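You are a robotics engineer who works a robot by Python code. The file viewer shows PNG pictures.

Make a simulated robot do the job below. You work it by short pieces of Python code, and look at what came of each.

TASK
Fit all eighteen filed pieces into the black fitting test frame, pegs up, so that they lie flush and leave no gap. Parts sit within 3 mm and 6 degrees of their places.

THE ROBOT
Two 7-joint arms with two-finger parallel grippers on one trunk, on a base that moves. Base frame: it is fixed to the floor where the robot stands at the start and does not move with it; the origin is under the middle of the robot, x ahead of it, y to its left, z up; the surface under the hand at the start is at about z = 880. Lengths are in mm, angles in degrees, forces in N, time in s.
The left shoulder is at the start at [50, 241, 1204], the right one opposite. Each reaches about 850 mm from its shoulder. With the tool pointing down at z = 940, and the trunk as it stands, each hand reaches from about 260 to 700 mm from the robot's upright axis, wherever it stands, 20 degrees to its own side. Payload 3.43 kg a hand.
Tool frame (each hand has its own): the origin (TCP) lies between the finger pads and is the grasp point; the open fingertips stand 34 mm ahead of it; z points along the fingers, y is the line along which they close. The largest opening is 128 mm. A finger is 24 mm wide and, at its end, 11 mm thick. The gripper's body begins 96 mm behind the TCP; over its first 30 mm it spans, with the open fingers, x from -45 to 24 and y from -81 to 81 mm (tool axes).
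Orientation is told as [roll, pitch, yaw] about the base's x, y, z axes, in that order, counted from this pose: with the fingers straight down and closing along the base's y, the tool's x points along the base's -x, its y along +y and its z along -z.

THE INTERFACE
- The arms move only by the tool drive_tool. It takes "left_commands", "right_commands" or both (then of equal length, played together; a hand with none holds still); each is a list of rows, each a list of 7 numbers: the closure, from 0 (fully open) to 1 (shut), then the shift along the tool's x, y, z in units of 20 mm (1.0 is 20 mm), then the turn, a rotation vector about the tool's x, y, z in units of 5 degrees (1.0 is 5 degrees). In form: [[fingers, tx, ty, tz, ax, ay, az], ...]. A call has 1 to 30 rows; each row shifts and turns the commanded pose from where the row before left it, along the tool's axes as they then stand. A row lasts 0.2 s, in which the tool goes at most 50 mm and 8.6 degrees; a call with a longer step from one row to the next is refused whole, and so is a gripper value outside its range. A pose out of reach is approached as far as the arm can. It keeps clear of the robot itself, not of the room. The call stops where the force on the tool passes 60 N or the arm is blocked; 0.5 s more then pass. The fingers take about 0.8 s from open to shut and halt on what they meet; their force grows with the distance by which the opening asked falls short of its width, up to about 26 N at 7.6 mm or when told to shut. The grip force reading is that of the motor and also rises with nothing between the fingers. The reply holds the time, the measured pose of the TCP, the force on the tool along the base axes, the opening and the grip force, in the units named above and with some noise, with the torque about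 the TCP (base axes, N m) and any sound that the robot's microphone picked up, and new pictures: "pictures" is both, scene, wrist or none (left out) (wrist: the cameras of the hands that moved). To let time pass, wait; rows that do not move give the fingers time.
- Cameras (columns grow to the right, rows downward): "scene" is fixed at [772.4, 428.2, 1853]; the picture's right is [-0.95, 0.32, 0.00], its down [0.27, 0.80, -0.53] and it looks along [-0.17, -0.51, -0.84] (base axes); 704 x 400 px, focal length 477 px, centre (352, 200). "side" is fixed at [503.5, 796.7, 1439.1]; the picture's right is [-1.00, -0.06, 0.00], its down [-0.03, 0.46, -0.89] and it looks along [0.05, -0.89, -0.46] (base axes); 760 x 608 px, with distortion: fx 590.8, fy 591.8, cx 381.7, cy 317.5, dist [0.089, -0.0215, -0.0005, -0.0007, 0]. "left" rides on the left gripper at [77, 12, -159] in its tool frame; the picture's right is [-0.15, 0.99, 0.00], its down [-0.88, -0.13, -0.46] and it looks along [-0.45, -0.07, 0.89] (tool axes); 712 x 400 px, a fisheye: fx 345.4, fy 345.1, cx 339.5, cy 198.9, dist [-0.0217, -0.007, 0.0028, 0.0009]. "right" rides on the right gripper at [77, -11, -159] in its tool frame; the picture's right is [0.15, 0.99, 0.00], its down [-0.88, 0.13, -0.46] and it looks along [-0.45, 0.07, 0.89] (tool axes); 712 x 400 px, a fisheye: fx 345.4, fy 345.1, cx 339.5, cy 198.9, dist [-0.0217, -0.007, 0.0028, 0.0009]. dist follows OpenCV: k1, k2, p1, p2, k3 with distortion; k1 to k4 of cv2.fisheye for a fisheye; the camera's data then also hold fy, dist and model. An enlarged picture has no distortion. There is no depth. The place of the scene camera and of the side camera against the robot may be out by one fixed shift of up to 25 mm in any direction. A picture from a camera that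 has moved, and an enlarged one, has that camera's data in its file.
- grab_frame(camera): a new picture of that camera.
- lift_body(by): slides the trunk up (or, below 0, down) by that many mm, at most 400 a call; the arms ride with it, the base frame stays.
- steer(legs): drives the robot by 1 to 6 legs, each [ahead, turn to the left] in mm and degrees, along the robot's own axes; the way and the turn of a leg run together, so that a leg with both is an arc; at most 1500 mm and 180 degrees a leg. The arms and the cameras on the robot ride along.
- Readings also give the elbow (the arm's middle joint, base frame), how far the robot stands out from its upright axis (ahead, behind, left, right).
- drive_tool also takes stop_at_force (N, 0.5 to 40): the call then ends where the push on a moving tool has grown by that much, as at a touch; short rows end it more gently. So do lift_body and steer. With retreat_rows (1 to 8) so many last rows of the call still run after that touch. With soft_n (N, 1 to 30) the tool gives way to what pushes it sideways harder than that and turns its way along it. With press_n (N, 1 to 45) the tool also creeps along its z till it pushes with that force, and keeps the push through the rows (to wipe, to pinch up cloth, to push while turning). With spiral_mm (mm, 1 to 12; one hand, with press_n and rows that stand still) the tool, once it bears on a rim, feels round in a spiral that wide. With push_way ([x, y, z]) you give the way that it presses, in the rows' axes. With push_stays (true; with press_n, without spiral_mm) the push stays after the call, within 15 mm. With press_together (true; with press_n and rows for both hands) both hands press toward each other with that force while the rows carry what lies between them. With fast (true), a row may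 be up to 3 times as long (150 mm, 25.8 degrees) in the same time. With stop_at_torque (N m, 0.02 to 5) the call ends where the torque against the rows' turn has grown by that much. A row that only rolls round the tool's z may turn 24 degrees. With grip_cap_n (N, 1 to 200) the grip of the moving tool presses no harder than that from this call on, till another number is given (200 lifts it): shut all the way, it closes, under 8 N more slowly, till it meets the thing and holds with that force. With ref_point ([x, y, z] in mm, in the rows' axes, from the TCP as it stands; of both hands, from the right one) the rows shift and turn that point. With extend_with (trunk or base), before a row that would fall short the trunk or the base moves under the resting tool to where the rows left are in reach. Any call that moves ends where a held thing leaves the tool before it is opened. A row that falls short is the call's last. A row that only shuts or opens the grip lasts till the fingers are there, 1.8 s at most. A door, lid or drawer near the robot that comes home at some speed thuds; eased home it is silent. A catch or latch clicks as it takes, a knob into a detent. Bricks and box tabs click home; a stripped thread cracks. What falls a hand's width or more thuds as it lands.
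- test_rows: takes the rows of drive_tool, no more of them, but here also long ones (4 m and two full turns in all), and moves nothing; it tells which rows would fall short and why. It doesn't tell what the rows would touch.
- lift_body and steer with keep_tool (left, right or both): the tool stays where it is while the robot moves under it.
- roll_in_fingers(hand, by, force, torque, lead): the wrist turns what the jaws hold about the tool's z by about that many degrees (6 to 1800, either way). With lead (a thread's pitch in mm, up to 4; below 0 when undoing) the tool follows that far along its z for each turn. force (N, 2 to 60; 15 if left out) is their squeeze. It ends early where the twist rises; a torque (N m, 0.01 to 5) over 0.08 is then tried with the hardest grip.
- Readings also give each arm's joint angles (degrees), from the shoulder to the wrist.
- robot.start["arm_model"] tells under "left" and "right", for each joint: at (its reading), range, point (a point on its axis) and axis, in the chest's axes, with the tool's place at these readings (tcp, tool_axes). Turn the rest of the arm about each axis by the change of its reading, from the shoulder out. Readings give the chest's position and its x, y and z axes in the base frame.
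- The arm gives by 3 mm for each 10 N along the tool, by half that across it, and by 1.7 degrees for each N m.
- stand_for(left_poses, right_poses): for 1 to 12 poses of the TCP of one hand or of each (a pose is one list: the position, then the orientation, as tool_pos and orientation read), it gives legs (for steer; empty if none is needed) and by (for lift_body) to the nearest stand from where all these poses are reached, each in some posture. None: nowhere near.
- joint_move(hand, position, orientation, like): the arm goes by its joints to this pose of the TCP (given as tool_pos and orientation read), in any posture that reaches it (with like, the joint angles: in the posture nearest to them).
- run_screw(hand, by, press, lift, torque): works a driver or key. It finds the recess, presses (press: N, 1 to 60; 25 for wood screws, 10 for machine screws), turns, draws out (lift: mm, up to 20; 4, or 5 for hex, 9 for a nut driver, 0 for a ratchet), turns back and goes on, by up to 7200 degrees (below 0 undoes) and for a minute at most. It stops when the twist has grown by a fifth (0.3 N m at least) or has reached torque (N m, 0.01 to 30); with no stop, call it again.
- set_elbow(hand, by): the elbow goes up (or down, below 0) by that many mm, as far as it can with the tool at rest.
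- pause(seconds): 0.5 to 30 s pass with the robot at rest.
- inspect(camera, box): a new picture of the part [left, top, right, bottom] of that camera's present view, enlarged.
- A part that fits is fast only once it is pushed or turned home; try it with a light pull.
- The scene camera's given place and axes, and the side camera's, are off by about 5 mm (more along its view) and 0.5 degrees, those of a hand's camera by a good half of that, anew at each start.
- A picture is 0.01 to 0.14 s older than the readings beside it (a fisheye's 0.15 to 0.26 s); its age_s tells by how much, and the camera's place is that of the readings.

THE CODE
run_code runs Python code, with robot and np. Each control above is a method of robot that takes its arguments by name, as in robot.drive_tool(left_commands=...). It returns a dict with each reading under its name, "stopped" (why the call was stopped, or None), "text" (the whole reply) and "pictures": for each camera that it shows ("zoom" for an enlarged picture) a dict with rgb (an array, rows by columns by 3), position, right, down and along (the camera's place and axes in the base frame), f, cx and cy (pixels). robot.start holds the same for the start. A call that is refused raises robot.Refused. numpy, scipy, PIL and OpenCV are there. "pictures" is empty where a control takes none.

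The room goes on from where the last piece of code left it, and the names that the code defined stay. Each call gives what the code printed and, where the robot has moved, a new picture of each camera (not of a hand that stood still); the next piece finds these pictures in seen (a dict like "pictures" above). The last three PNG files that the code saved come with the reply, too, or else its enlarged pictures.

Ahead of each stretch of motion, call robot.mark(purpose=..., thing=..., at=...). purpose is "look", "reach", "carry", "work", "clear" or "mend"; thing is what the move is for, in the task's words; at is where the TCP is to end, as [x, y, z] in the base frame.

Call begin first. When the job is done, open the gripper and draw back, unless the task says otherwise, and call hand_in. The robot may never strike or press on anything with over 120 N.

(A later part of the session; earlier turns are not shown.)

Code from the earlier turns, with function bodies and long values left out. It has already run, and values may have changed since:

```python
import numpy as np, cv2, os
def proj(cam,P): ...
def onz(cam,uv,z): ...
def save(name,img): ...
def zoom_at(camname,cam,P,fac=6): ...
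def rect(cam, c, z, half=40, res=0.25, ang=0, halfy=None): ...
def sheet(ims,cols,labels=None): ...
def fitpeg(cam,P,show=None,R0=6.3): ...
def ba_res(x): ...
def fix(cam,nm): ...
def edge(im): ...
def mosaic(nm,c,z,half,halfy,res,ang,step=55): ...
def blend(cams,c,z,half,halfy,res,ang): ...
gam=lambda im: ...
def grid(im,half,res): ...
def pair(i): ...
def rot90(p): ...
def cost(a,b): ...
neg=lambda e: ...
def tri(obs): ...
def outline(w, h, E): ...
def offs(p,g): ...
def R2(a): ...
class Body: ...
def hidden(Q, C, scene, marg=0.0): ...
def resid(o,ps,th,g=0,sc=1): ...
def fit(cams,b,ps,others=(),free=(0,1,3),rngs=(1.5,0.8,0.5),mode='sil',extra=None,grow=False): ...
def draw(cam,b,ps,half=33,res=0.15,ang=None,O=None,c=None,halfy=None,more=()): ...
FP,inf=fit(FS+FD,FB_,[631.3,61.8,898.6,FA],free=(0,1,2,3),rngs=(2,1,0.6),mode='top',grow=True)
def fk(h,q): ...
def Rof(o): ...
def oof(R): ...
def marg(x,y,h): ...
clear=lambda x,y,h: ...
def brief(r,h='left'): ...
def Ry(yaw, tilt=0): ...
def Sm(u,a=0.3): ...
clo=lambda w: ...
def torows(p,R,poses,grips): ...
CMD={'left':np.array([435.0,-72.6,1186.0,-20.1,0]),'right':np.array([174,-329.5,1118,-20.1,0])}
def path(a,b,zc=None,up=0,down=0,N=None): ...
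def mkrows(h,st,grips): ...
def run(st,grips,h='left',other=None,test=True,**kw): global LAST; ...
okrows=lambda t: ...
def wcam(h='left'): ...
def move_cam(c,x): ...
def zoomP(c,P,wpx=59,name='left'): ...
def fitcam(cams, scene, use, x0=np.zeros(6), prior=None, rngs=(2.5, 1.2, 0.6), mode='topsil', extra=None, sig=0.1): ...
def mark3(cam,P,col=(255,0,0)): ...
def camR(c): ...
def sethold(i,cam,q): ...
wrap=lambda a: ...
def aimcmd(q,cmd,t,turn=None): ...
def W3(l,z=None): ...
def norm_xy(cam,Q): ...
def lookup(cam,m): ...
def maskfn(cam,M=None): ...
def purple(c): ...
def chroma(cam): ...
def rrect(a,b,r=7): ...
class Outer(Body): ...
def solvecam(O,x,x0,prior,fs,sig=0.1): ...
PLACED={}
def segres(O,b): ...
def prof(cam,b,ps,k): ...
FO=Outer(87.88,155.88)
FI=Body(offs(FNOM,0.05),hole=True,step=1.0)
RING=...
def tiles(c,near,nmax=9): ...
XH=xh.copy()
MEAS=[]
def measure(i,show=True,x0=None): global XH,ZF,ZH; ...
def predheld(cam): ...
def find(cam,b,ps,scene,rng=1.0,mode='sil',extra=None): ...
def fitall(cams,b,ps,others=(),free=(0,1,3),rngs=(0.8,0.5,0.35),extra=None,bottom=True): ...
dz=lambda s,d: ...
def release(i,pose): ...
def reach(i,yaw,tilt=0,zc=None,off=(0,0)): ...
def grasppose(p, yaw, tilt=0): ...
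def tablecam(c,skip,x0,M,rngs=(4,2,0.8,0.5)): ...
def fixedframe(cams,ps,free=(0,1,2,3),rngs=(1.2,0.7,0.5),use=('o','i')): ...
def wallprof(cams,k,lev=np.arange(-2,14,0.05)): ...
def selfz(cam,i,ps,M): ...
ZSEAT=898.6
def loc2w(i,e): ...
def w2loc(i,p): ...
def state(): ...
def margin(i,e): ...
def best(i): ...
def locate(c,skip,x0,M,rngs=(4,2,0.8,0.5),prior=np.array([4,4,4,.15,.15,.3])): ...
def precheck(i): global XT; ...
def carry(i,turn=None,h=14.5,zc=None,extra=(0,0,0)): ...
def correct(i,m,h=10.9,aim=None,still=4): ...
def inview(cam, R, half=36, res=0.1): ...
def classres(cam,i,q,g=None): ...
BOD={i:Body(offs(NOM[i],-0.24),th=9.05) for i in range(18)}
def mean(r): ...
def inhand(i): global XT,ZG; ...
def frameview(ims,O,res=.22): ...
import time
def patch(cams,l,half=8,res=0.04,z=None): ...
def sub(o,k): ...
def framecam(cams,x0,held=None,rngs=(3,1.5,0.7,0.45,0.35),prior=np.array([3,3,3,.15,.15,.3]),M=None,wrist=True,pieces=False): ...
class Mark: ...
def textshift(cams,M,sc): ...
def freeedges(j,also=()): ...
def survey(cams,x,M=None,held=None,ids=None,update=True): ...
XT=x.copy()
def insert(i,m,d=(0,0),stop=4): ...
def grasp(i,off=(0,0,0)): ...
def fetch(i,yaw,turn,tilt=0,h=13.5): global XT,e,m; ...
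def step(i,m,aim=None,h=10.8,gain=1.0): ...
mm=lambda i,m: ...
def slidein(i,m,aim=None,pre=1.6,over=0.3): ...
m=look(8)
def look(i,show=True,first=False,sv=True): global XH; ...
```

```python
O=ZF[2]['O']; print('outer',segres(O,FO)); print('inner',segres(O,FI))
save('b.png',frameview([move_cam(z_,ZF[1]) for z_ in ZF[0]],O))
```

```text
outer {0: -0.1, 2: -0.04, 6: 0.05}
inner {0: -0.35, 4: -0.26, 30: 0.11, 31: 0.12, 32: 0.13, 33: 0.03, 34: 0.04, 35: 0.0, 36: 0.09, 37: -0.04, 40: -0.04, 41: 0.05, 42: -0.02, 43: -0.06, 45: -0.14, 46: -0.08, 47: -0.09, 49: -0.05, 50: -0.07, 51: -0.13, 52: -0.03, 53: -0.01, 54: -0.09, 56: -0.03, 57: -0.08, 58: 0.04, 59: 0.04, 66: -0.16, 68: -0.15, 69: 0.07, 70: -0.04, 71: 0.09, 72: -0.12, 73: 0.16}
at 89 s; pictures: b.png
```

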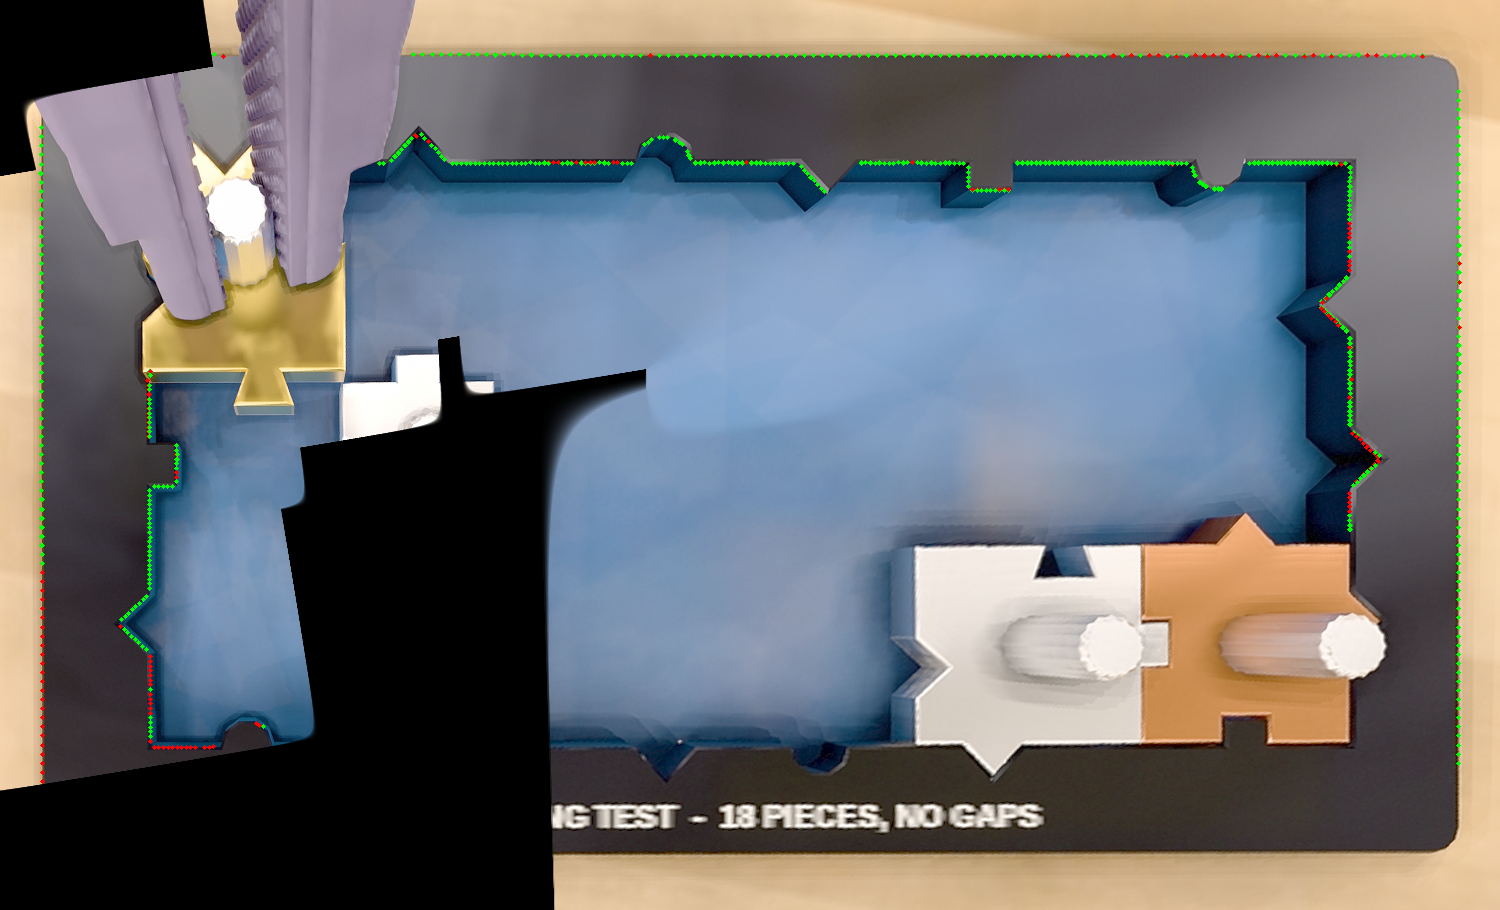

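```python
_measure=measure
def measure(i,show=True,x0=None):
    time.sleep(0.5); return _measure(i,show,x0)
def tiles(c,near,nmax=9):
    P=np.array([W3(l) for l in RING]); uv=proj(c,P); m_=maskfn(c)(P,c['position'])
    ok=(uv[:,0]>70)&(uv[:,0]<620)&(uv[:,1]>-10)&(uv[:,1]<290)&~m_
    d=np.linalg.norm(P[:,:2]-near[:2],axis=1); o=[k for k in np.argsort(d) if ok[k]][:nmax]
    zs=[zoomP(c,P[k],59) for k in o]; return [z_ for z_ in zs if z_['f']>700]
m=look(12,first=False)
m=step(12,m,aim=[-0.35,-0.3,0.1])
if mm(12,m)>0.12: r=insert(12,m); m=look(12)
```

```text
cam [-3.88  1.11  2.41 -0.13 -0.19 -0.03] n 874 med 0.062 sd [0.09 0.06 0.06]
 err pred [-1.56 -0.36 13.77  0.09] tilt 0.38 | fit [-1.63 -0.39 13.77  0.11] 108 0.033 [0.02 0.02 0.06]
 now [-1.59 -0.37  0.1 ] h 13.77 best [-0.18 -0.23  0.17] margin {-1: -0.53}
cmd [693.89 163.82 944.34   7.48   0.  ]
t 90.2 stop None pos [692.6, 164.6, 944.7] ori [-0.3, 0.1, 7.4] F [0.3, 0.3, -2.7] T [0.0, 0.0, -0.02] open 12.2 26.1 q [97.4, 39.6, -112.3, 51.6, 105.8, -80.0, 37.1] chest [0.3, 1.3, 1201.8]
 cam [-3.86 -0.    3.08 -0.15 -0.22  0.02] n 871 med 0.057 sd [0.09 0.06 0.06]
 err pred [-0.73 -0.69 11.03  0.08] tilt 0.37 | fit [-0.78 -0.74 11.03  0.1 ] 108 0.028 [0.02 0.02 0.05]
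 now [-0.75 -0.71  0.09] h 11.03 best [-0.18 -0.23  0.17] margin {-1: 0.31}
 asked [1.24 0.07 0.  ] got [ 0.84 -0.34 -0.01]
cmd [693.89 163.82 932.96   7.48   0.  ]
t 92.6 stop None pos [694.7, 164.7, 933.5] ori [-0.2, 0.1, 7.4] F [-0.7, -0.2, -1.4] T [0.02, -0.03, 0.01] open 12.2 25.8 q [96.2, 39.4, -112.1, 51.3, 105.5, -79.0, 37.1] chest [0.2, 1.3, 1201.8]
left_mean force: [-0.11, 0.32, -0.55]
 cam [-4.35 -0.75  3.13 -0.23 -0.24 -0.02] n 894 med 0.056 sd [0.09 0.06 0.06]
 err pred [-0.41 -0.94  0.21  0.08] tilt 0.29 | fit [-0.49 -0.95  0.21  0.08] 108 0.035 [0.03 0.02 0.06]
 now [-0.41 -0.94  0.08] h 0.21 best [-0.18 -0.23  0.17] margin {-1: 0.01}
at 93 s; pictures: scene, left, side, m.png
```

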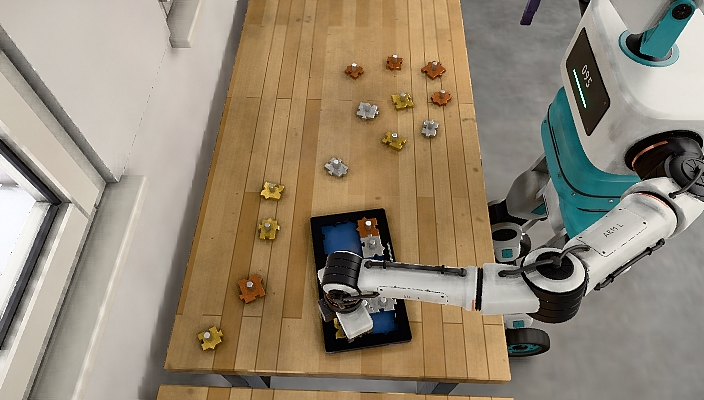

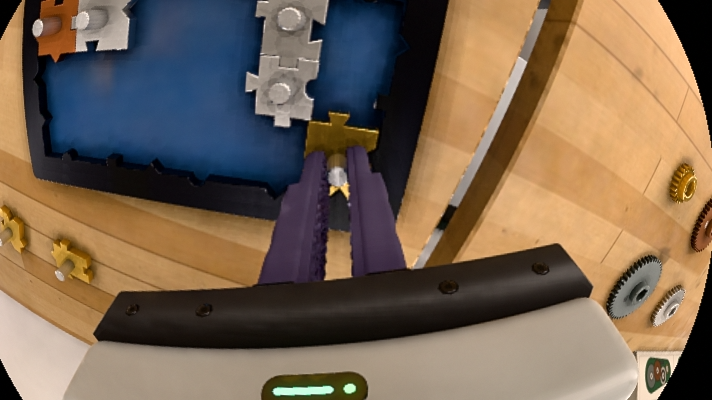

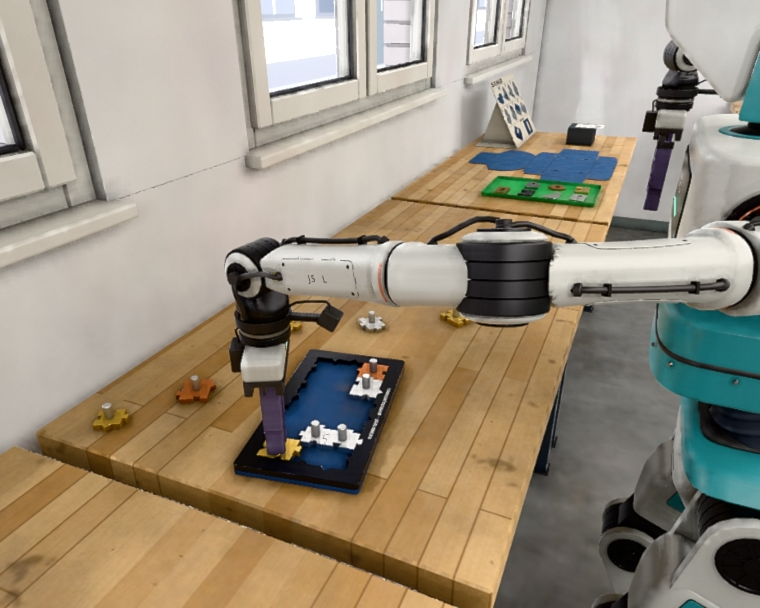

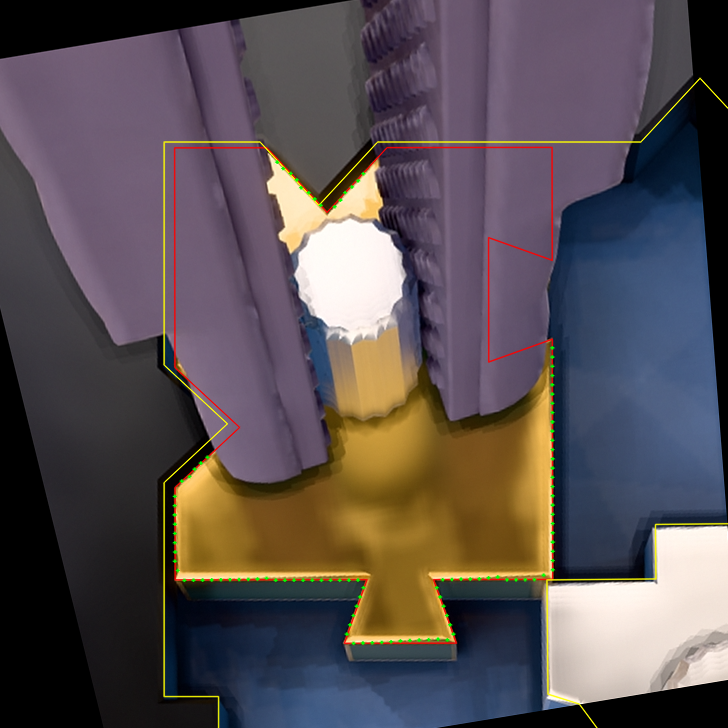

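```python
O=ZF[2]['O']; print('outer',segres(O,FO)); print('inner',segres(O,FI))
cams=[move_cam(z_,ZF[1]) for z_ in ZF[0]]
save('a.png',sheet([patch(cams,l) for l in((20,130),(-2,129),(-37,134),(-60,126),(20,156),(-50,156),(66,73),(88,20))],4))
save('b.png',frameview(cams,O))
```

```text
outer {0: -0.08, 2: -0.06, 6: 0.29}
inner {0: -0.16, 3: -0.23, 32: 0.11, 33: 0.07, 34: 0.07, 35: -0.06, 36: -0.02, 37: -0.05, 40: -0.04, 41: -0.01, 42: -0.11, 43: -0.05, 45: -0.05, 46: -0.1, 47: -0.03, 49: 0.0, 50: -0.03, 51: -0.07, 52: 0.0, 53: -0.02, 54: -0.1, 56: -0.04, 57: -0.05, 58: -0.04, 60: -0.09, 61: 0.15, 63: -0.21, 65: -0.05, 66: -0.01, 68: -0.1, 69: 0.02, 70: -0.09, 71: 0.0, 72: -0.09, 73: 0.07}
at 93 s; pictures: a.png, b.png
```

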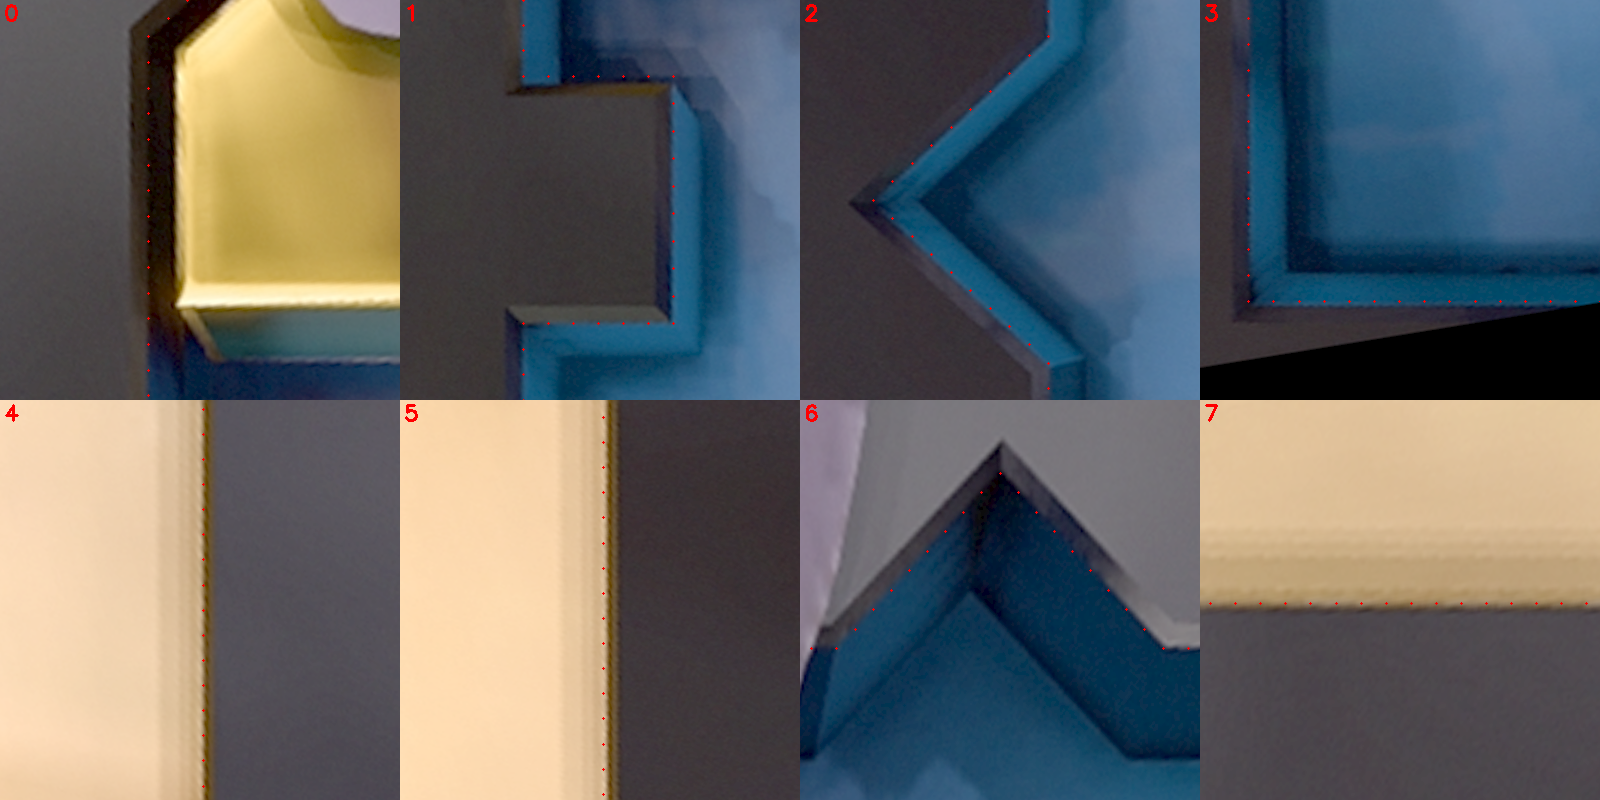

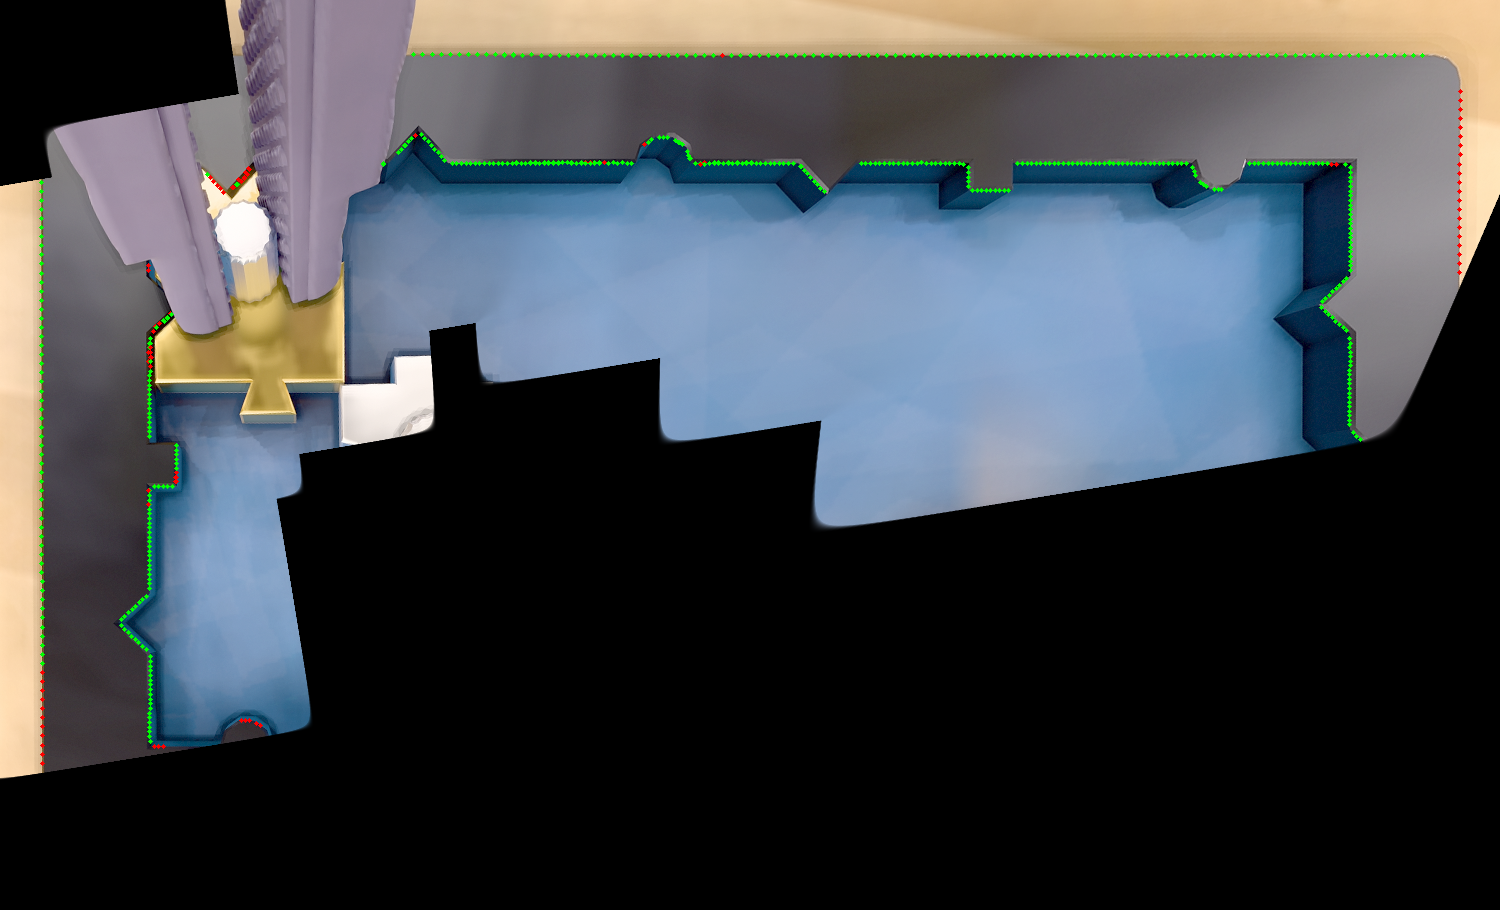

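```python
def nudge(i,d,dzz=0.0):
    a=CMD['left'].copy(); b=a.copy(); b[:2]+=R2(FP[3])@np.array(d); b[2]+=dzz
    r=run([(a+b)/2,b,b,b,b],1.0,test=False); print(mean(r)); return look(i)
m=nudge(12,(0.3,0.85))
```

```text
cmd [694.34 164.6  932.96   7.48   0.  ]
t 93.7 stop None pos [695.0, 164.8, 934.6] ori [-0.3, 0.1, 7.5] F [0.1, 0.5, -0.7] T [0.02, -0.02, -0.02] open 12.2 26.2 q [96.1, 39.4, -112.0, 51.0, 105.5, -79.0, 36.8] chest [0.1, 1.2, 1201.8]
left_mean force: [-0.4, -0.46, -0.13]
 cam [-3.46  1.64  2.87 -0.2  -0.31  0.05] n 876 med 0.053 sd [0.09 0.06 0.06]
 err pred [-0.08 -0.13  0.32  0.1 ] tilt 0.33 | fit [-0.16 -0.17  0.32  0.09] 108 0.036 [0.02 0.02 0.06]
 now [-0.08 -0.13  0.1 ] h 0.32 best [-0.18 -0.23  0.17] margin {-1: 0.38}
at 94 s; pictures: scene, side, m.png
```

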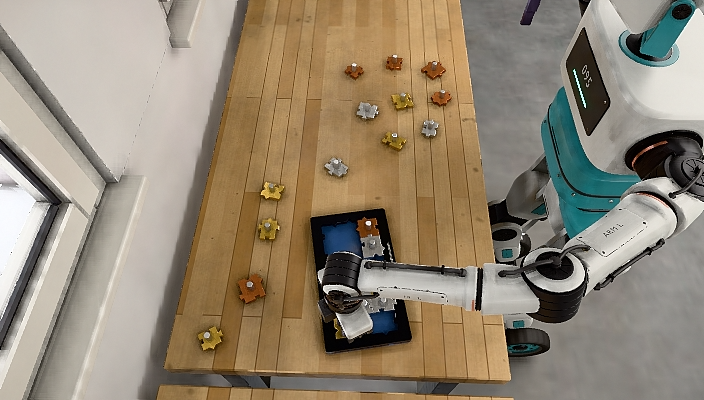

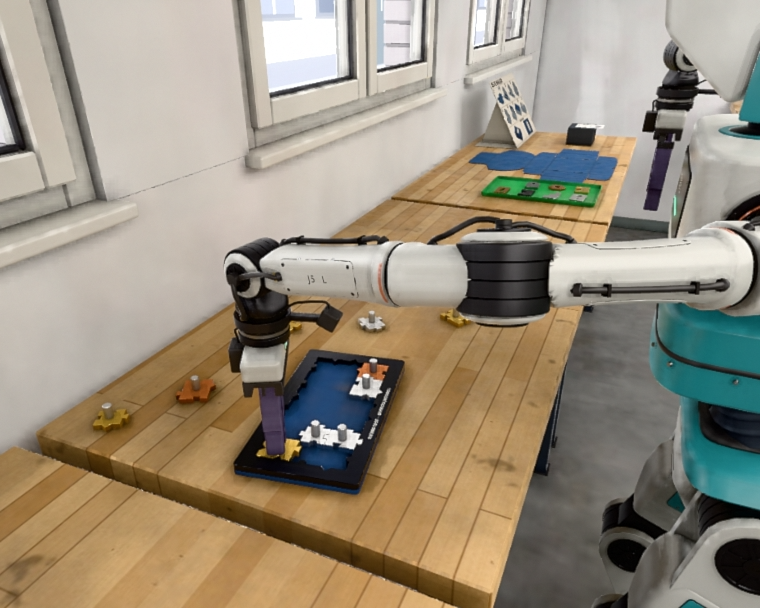

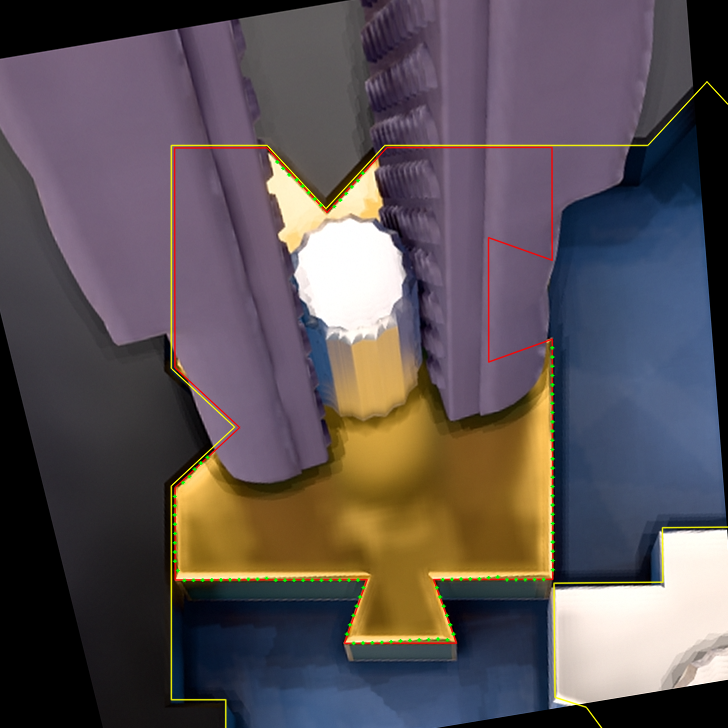

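```python
r=release(12,m)
fetch(6,-30,26)
```

```text
cmd [694.34 164.6  964.96   7.48   0.  ]
t 95.4 stop None pos [695.0, 164.9, 966.0] ori [-0.2, 0.0, 7.5] F [0.1, -0.7, 0.0] T [0.0, -0.03, 0.0] open 20.2 0.1 q [99.0, 39.9, -110.9, 51.6, 105.0, -82.6, 37.1] chest [0.1, 1.3, 1201.8]
cmd [ 312.67 -271.71  957.    -30.      0.  ]
t 99.7 stop None pos [314.1, -272.5, 957.4] ori [0.1, 0.2, -29.6] F [0.3, -0.3, 0.6] T [0.01, 0.0, 0.01] open 30.3 0.1 q [99.8, -14.9, -103.7, 72.3, 104.2, -77.8, 75.0] chest [-0.6, 0.1, 1206.8]
 pre: score 85 n 102 med 0.048 shift [-0.3  -0.28  0.    0.09] tcp-cmd [-2.41 -2.86  3.1 ]
cmd [ 315.09 -268.85  925.7   -30.      0.  ]
t 101.9 stop None pos [316.7, -268.7, 925.4] ori [0.0, 0.2, -29.6] F [0.2, 0.6, -0.4] T [-0.02, 0.04, 0.02] open 12.1 26.2 q [96.3, -14.7, -106.0, 72.3, 101.6, -75.3, 75.1] chest [-0.6, 0.1, 1206.8]
 cam [-1.33  0.29  3.01 -0.01 -0.01 -0.13] [3, 2] 0 n 373 med 0.042 sd [0.1  0.05 0.15]
 in hand [ 1.01  1.03 -0.   -0.05] n 162 med 0.019 [0.03 0.03 0.13 0.04] | top only [ 0.98  1.05  0.04 -0.06] 0.031 0.13
 used dz -0.0 tool coords [ 0.74  0.59 38.51]
cmd [611.24 -43.32 947.2   -3.85   0.  ]
t 105.8 stop None pos [612.4, -43.3, 947.3] ori [0.0, -0.1, -3.4] F [0.0, 0.1, -1.3] T [0.0, 0.0, 0.02] open 12.1 26.3 q [97.1, 21.3, -108.8, 61.4, 103.8, -79.2, 54.4] chest [-0.8, -0.9, 1204.5]
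  text shift [  0.     0.2  182.05]
 cam [-3.95  1.43  2.5  -0.07 -0.04 -0.01] n 1742 med 0.03 sd [0.04 0.03 0.03]
 err pred [-0.48  0.79 12.94 -0.05] tilt 0.2 | fit [-0.53  0.8  12.94 -0.02] 102 0.038 [0.03 0.02 0.07]
   piece 13 was [ 0.13 -0.17  0.23] seen [ 0.17 -0.05  0.11] 337 0.038 [0.01 0.01 0.03] *
   piece 9 was [0.32 0.29 0.09] seen [ 0.19 -0.47  0.05] 252 0.062 [0.02 0.02 0.05] *
   piece 8 was [ 0.35  0.21 -0.24] seen [ 0.41  0.27 -0.25] 402 0.046 [0.01 0.01 0.03] *
 now [-0.5   0.8  -0.03] h 12.94 best [ 0.11  0.26 -0.11] margin {-1: 0.56, 8: -0.31}
at 106 s; pictures: scene, left, side, p.png, g.png, m.png
```

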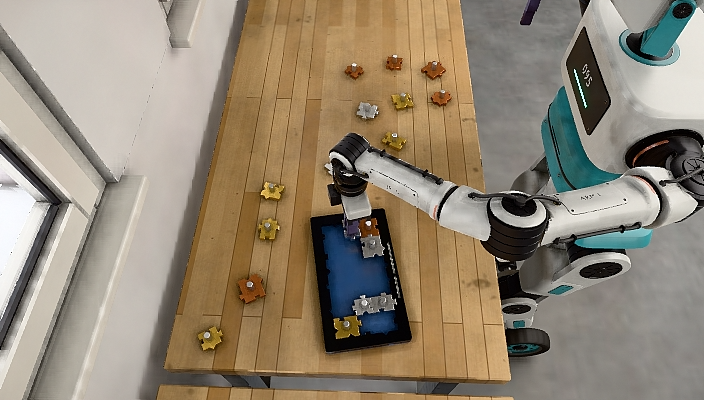

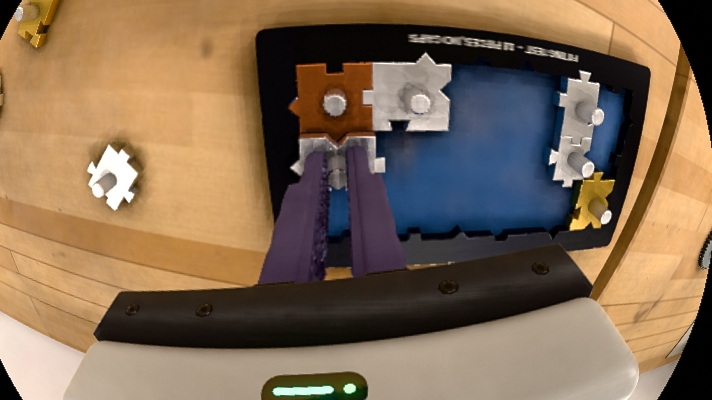

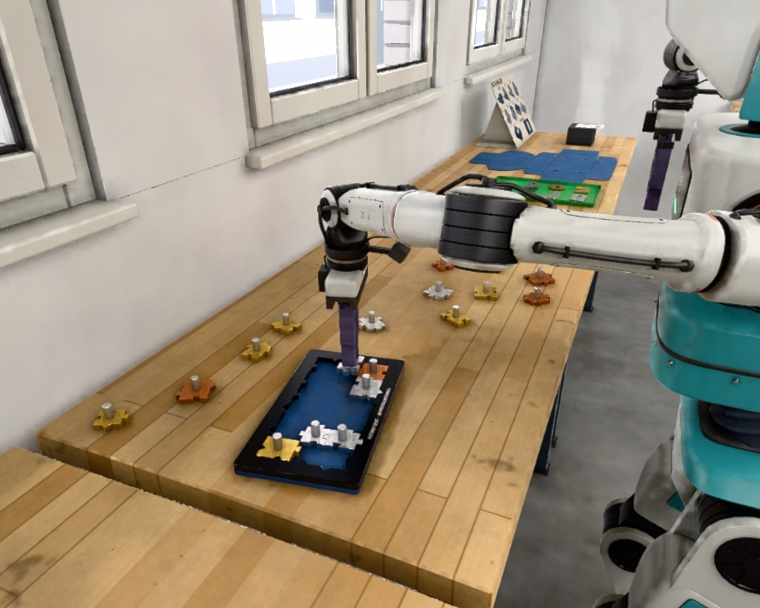

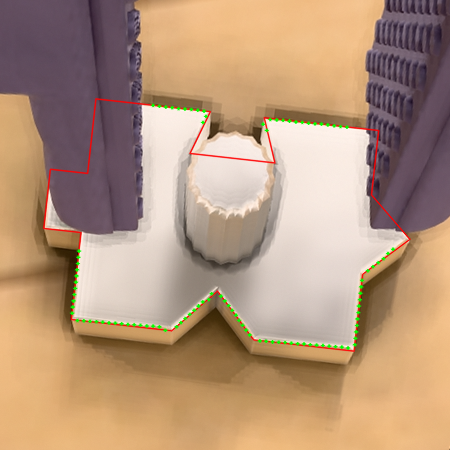

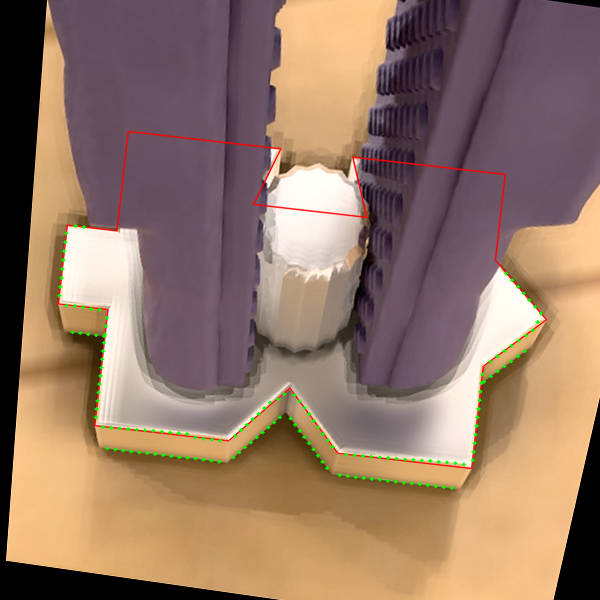

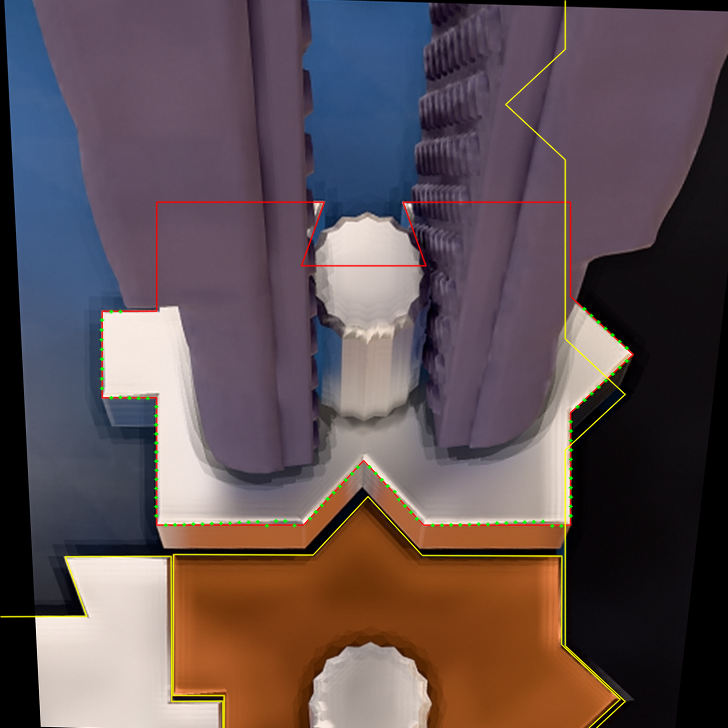

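```python
PLACED[9]=loc2w(9,[0.19,-0.35,0.05])
m=step(6,m,aim=[0.15,0.35,-0.05])
if mm(6,m)>0.12:
    d=(best(6)-w2loc(6,m))[:2]; r=insert(6,m,d=d*0.5 if np.linalg.norm(d)>0.4 else (0,0)); m=look(6)
```

```text
cmd [611.81 -43.88 945.06  -3.86   0.  ]
t 107.5 stop None pos [612.8, -43.5, 945.2] ori [0.0, -0.1, -3.4] F [0.8, -0.1, -0.6] T [0.0, 0.05, -0.01] open 12.1 25.7 q [96.9, 21.2, -108.8, 61.3, 103.7, -79.1, 54.4] chest [-0.9, -0.8, 1204.5]
  text shift [  0.     0.3  179.21]
 cam [-4.76 -0.13  2.07  0.   -0.08 -0.01] n 1730 med 0.026 sd [0.04 0.03 0.03]
 err pred [-0.44  0.82 11.31 -0.05] tilt 0.19 | fit [-0.45  0.83 11.31 -0.04] 102 0.04 [0.02 0.02 0.06]
 now [-0.44  0.83 -0.05] h 11.31 best [ 0.11  0.26 -0.11] margin {-1: 0.62, 8: -0.29}
 asked [ 0.65 -0.45 -0.02] got [ 0.06  0.03 -0.01]
at 108 s; pictures: scene, side, m.png
```

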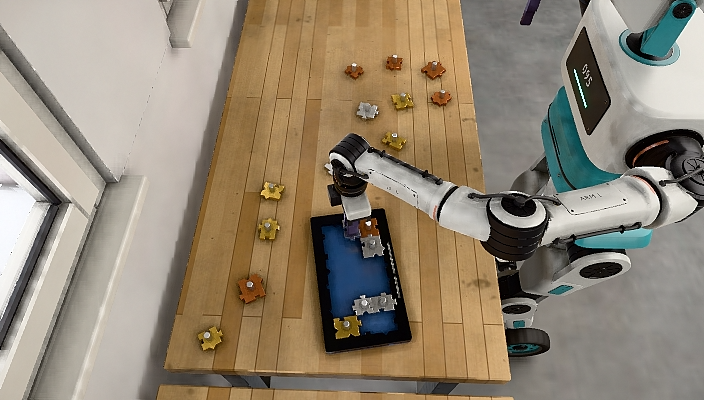

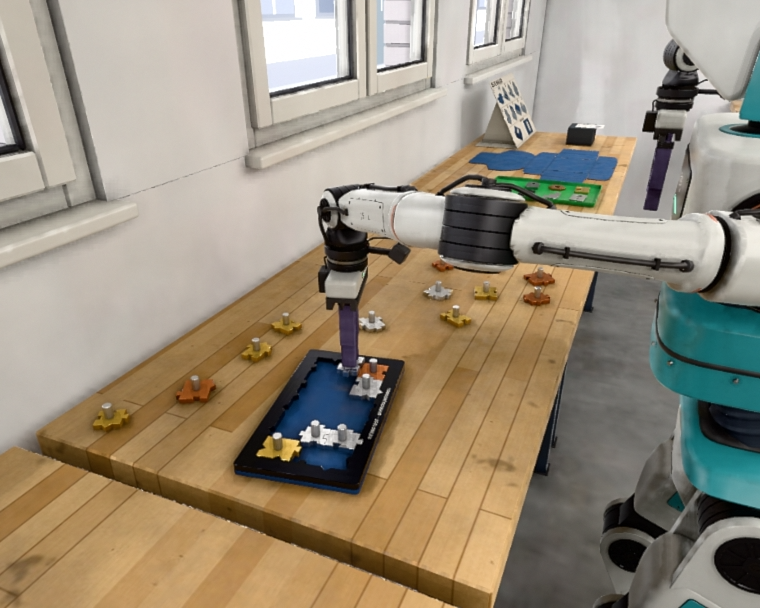

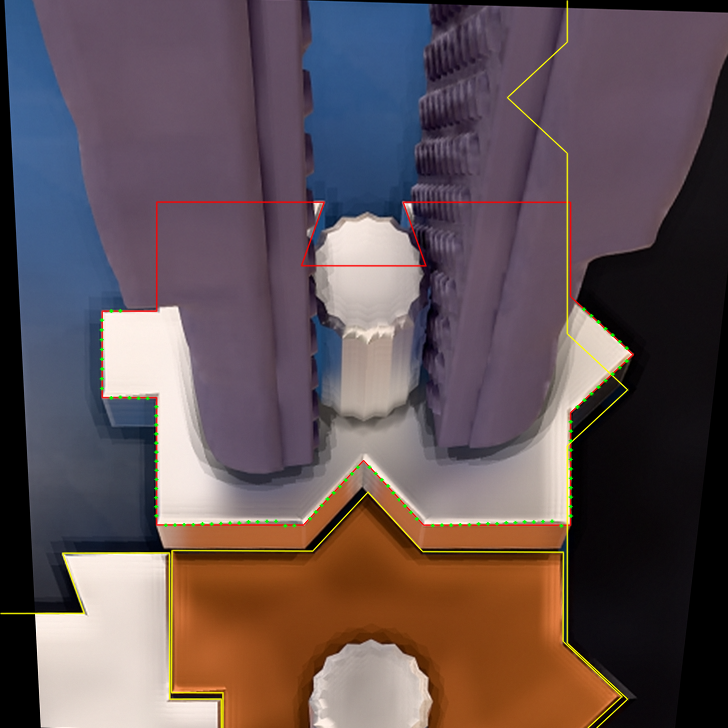

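```python
def enter(i,m,aim=None,gain=0.8,wig=0.3,stop=7):
    a=CMD['left'].copy(); e0=w2loc(i,m); aim=best(i) if aim is None else np.array(aim,float); d=(aim-e0)[:2]*gain; L=np.linalg.norm(d)
    u=d/max(L,1e-6); v=np.array([-u[1],u[0]]); H=m[2]-ZSEAT+0.35; gap=m[2]-ZSEAT-10
    seq=[(gap*.6,d*.2),(gap+.5,d*.5),(gap+1.1,d+v*wig),(gap+1.5,d+u*wig*.7),(gap+1.8,d-v*wig),(gap+2.4,d)]
    z_=gap+2.4
    while z_<H-2.6: z_=min(z_+2.0,H-1.4); seq.append((z_,d))
    seq+=[(H-.5,d)]+[(H,d)]*4
    r=run([dz(a,-z_)+np.r_[R2(FP[3])@l,0,(aim[2]-e0[2])*min(1,(k+1)/2),0] for k,(z_,l) in enumerate(seq)],1.0,test=False,stop_at_force=stop); print(mean(r))
    if r['stopped']: print(r['text'][:400])
    return look(i)
m=enter(6,m)
```

```text
cmd [612.16 -44.4  933.4   -3.93   0.  ]
t 110.5 stop None pos [612.8, -45.4, 933.9] ori [0.0, -0.1, -3.4] F [0.2, -0.8, -0.1] T [0.0, 0.01, -0.02] open 12.1 26.1 q [95.6, 20.9, -108.8, 60.7, 103.0, -78.2, 54.2] chest [-0.9, -0.8, 1204.5]
left_mean force: [0.14, 0.12, -0.74]
  text shift [  0.    0.1 186.3]
 cam [-2.97 -1.01  3.71  0.02  0.07 -0.12] n 1106 med 0.018 sd [0.05 0.06 0.03]
 err pred [ 0.27 -0.08 -0.29 -0.08] tilt 0.11 | fit [ 0.25 -0.07 -0.29 -0.07] 102 0.029 [0.02 0.02 0.06]
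 now [ 0.27 -0.08 -0.08] h -0.29 best [ 0.11  0.26 -0.11] margin {-1: 0.16, 8: 0.52}
at 111 s; pictures: scene, left, side, m.png
```

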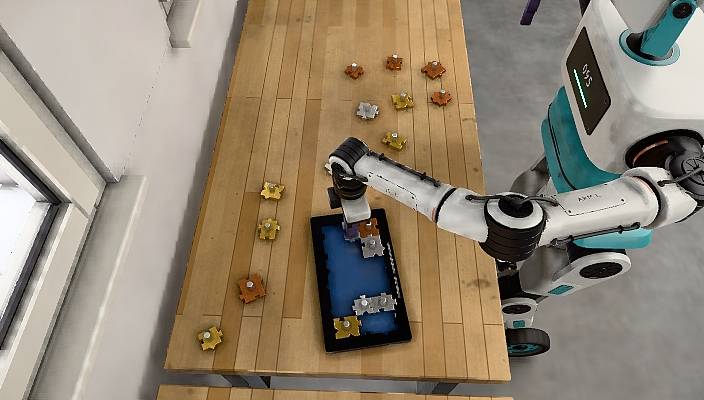

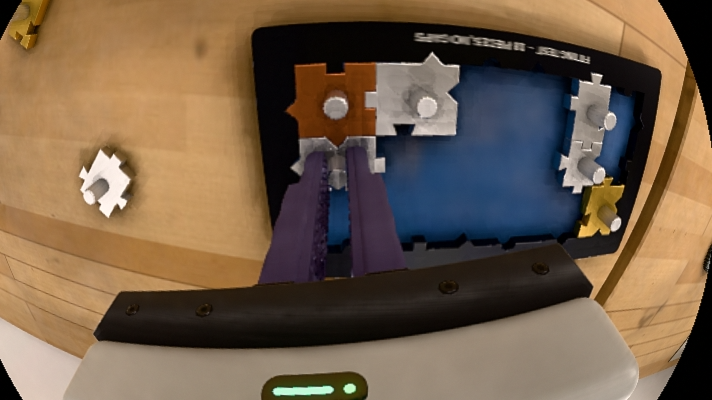

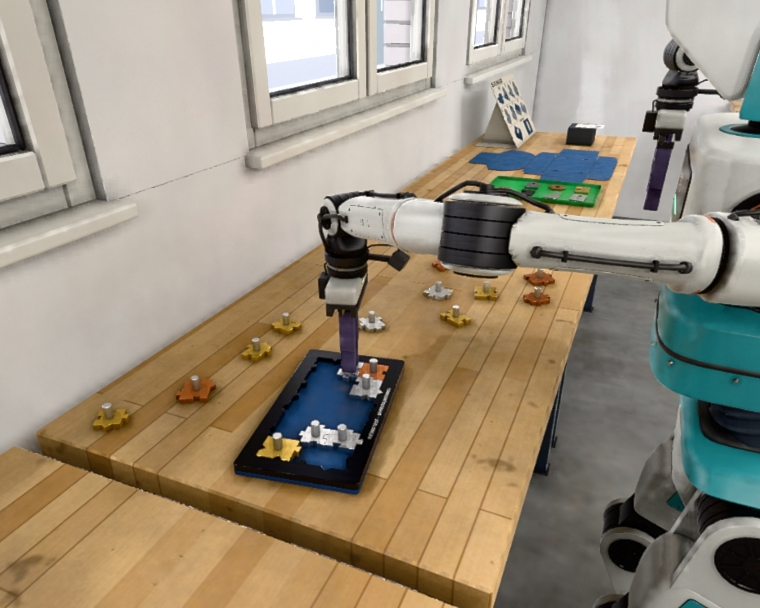

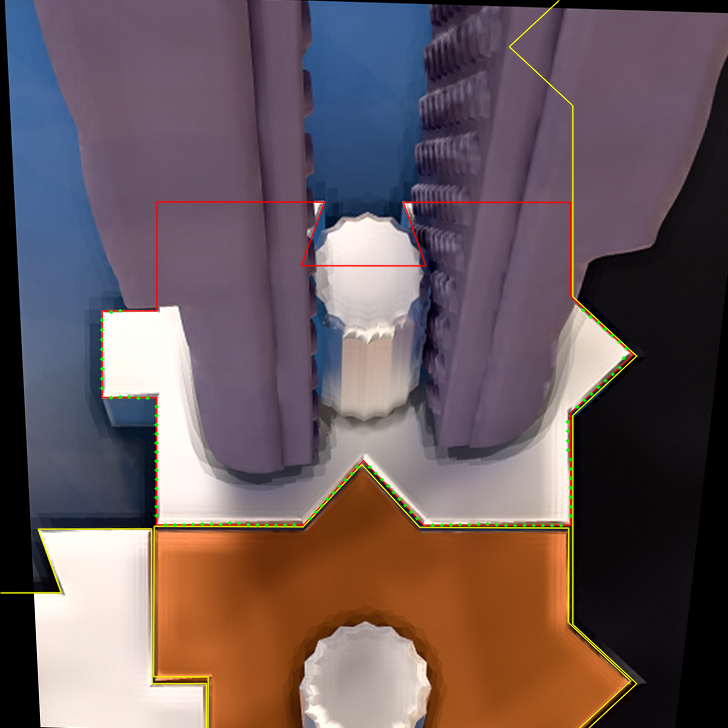

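```python
r=release(6,m)
fetch(7,-70,128.5)
```

```text
cmd [612.16 -44.4  965.4   -3.93   0.  ]
t 112.2 stop None pos [613.0, -44.5, 964.8] ori [0.0, 0.0, -4.0] F [-0.3, 0.0, 1.0] T [-0.01, 0.03, -0.01] open 20.2 0.0 q [98.9, 21.2, -108.6, 61.2, 104.8, -80.7, 53.6] chest [-0.6, -0.1, 1204.5]
cmd [ 418.28 -263.06  957.    -70.      0.  ]
t 115.2 stop None pos [418.8, -263.1, 957.4] ori [-0.1, -0.1, -69.9] F [0.1, -0.3, -0.1] T [-0.04, -0.01, 0.01] open 33.1 0.0 q [95.8, -11.0, -102.2, 57.1, 102.2, -82.1, 17.0] chest [-0.3, 0.3, 1202.8]
 pre: score 158 n 171 med 0.086 shift [ 0.31 -1.92  0.   -0.01] tcp-cmd [-1.92 -0.7   4.5 ]
cmd [ 420.2  -262.37  925.7   -70.      0.  ]
t 117.7 stop None pos [422.0, -263.7, 925.8] ori [0.0, -0.1, -69.8] F [0.1, 0.4, -0.9] T [0.0, -0.02, 0.02] open 12.3 26.1 q [92.5, -11.2, -103.8, 56.4, 100.1, -79.5, 16.9] chest [-0.3, 0.3, 1202.8]
 cam [-0.58  1.36  2.99 -0.05  0.21 -0.11] [10, 3] 0 n 347 med 0.031 sd [0.1  0.1  0.05]
 in hand [0.79 0.21 0.15 0.01] n 176 med 0.029 [0.02 0.04 0.12 0.05] | top only [0.88 0.25 0.41 0.02] 0.029 0.2
 used dz 0.1 tool coords [ 0.69  0.03 38.6 ]
cmd [635.33  91.86 947.1   58.39   0.  ]
t 123.2 stop None pos [635.9, 90.4, 947.3] ori [-0.3, 0.0, 58.4] F [-0.8, -0.2, -1.9] T [0.02, -0.04, -0.01] open 12.3 25.9 q [103.6, 39.3, -117.7, 71.5, 106.3, -75.5, 106.1] chest [-0.8, -1.0, 1200.1]
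  text shift [  0.     0.2  189.95]
 cam [-3.27 -0.79  3.34 -0.01 -0.04 -0.02] n 1668 med 0.029 sd [0.09 0.04 0.03]
 err pred [-1.13 -1.06 13.51 -0.4 ] tilt 0.11 | fit [-1.1  -1.18 13.51 -0.34] 102 0.021 [0.03 0.02 0.07]
   piece 11 was [ 0.17 -0.05  0.53] seen [ 0.08 -0.07  0.73] 38 0.014 [0.03 0.03 0.1 ] 
   piece 13 was [ 0.17 -0.05  0.11] seen [ 0.3 -0.   0.2] 47 0.021 [0.06 0.03 0.13] 
   piece 9 was [ 0.19 -0.35  0.05] seen [ 0.27 -0.41  0.03] 397 0.048 [0.02 0.01 0.03] *
   piece 12 was [-0.08 -0.13  0.1 ] seen [ 0.14 -0.33 -0.02] 17 0.003 [0.11 0.06 0.3 ] 
   piece 6 was [ 0.27 -0.08 -0.08] seen [ 0.28 -0.12 -0.48] 33 0.016 [0.06 0.08 0.31] 
 now [-1.12 -1.1  -0.38] h 13.51 best [ 0.05 -0.02 -0.12] margin {11: -0.88}
at 123 s; pictures: scene, left, side, p.png, g.png, m.png
```

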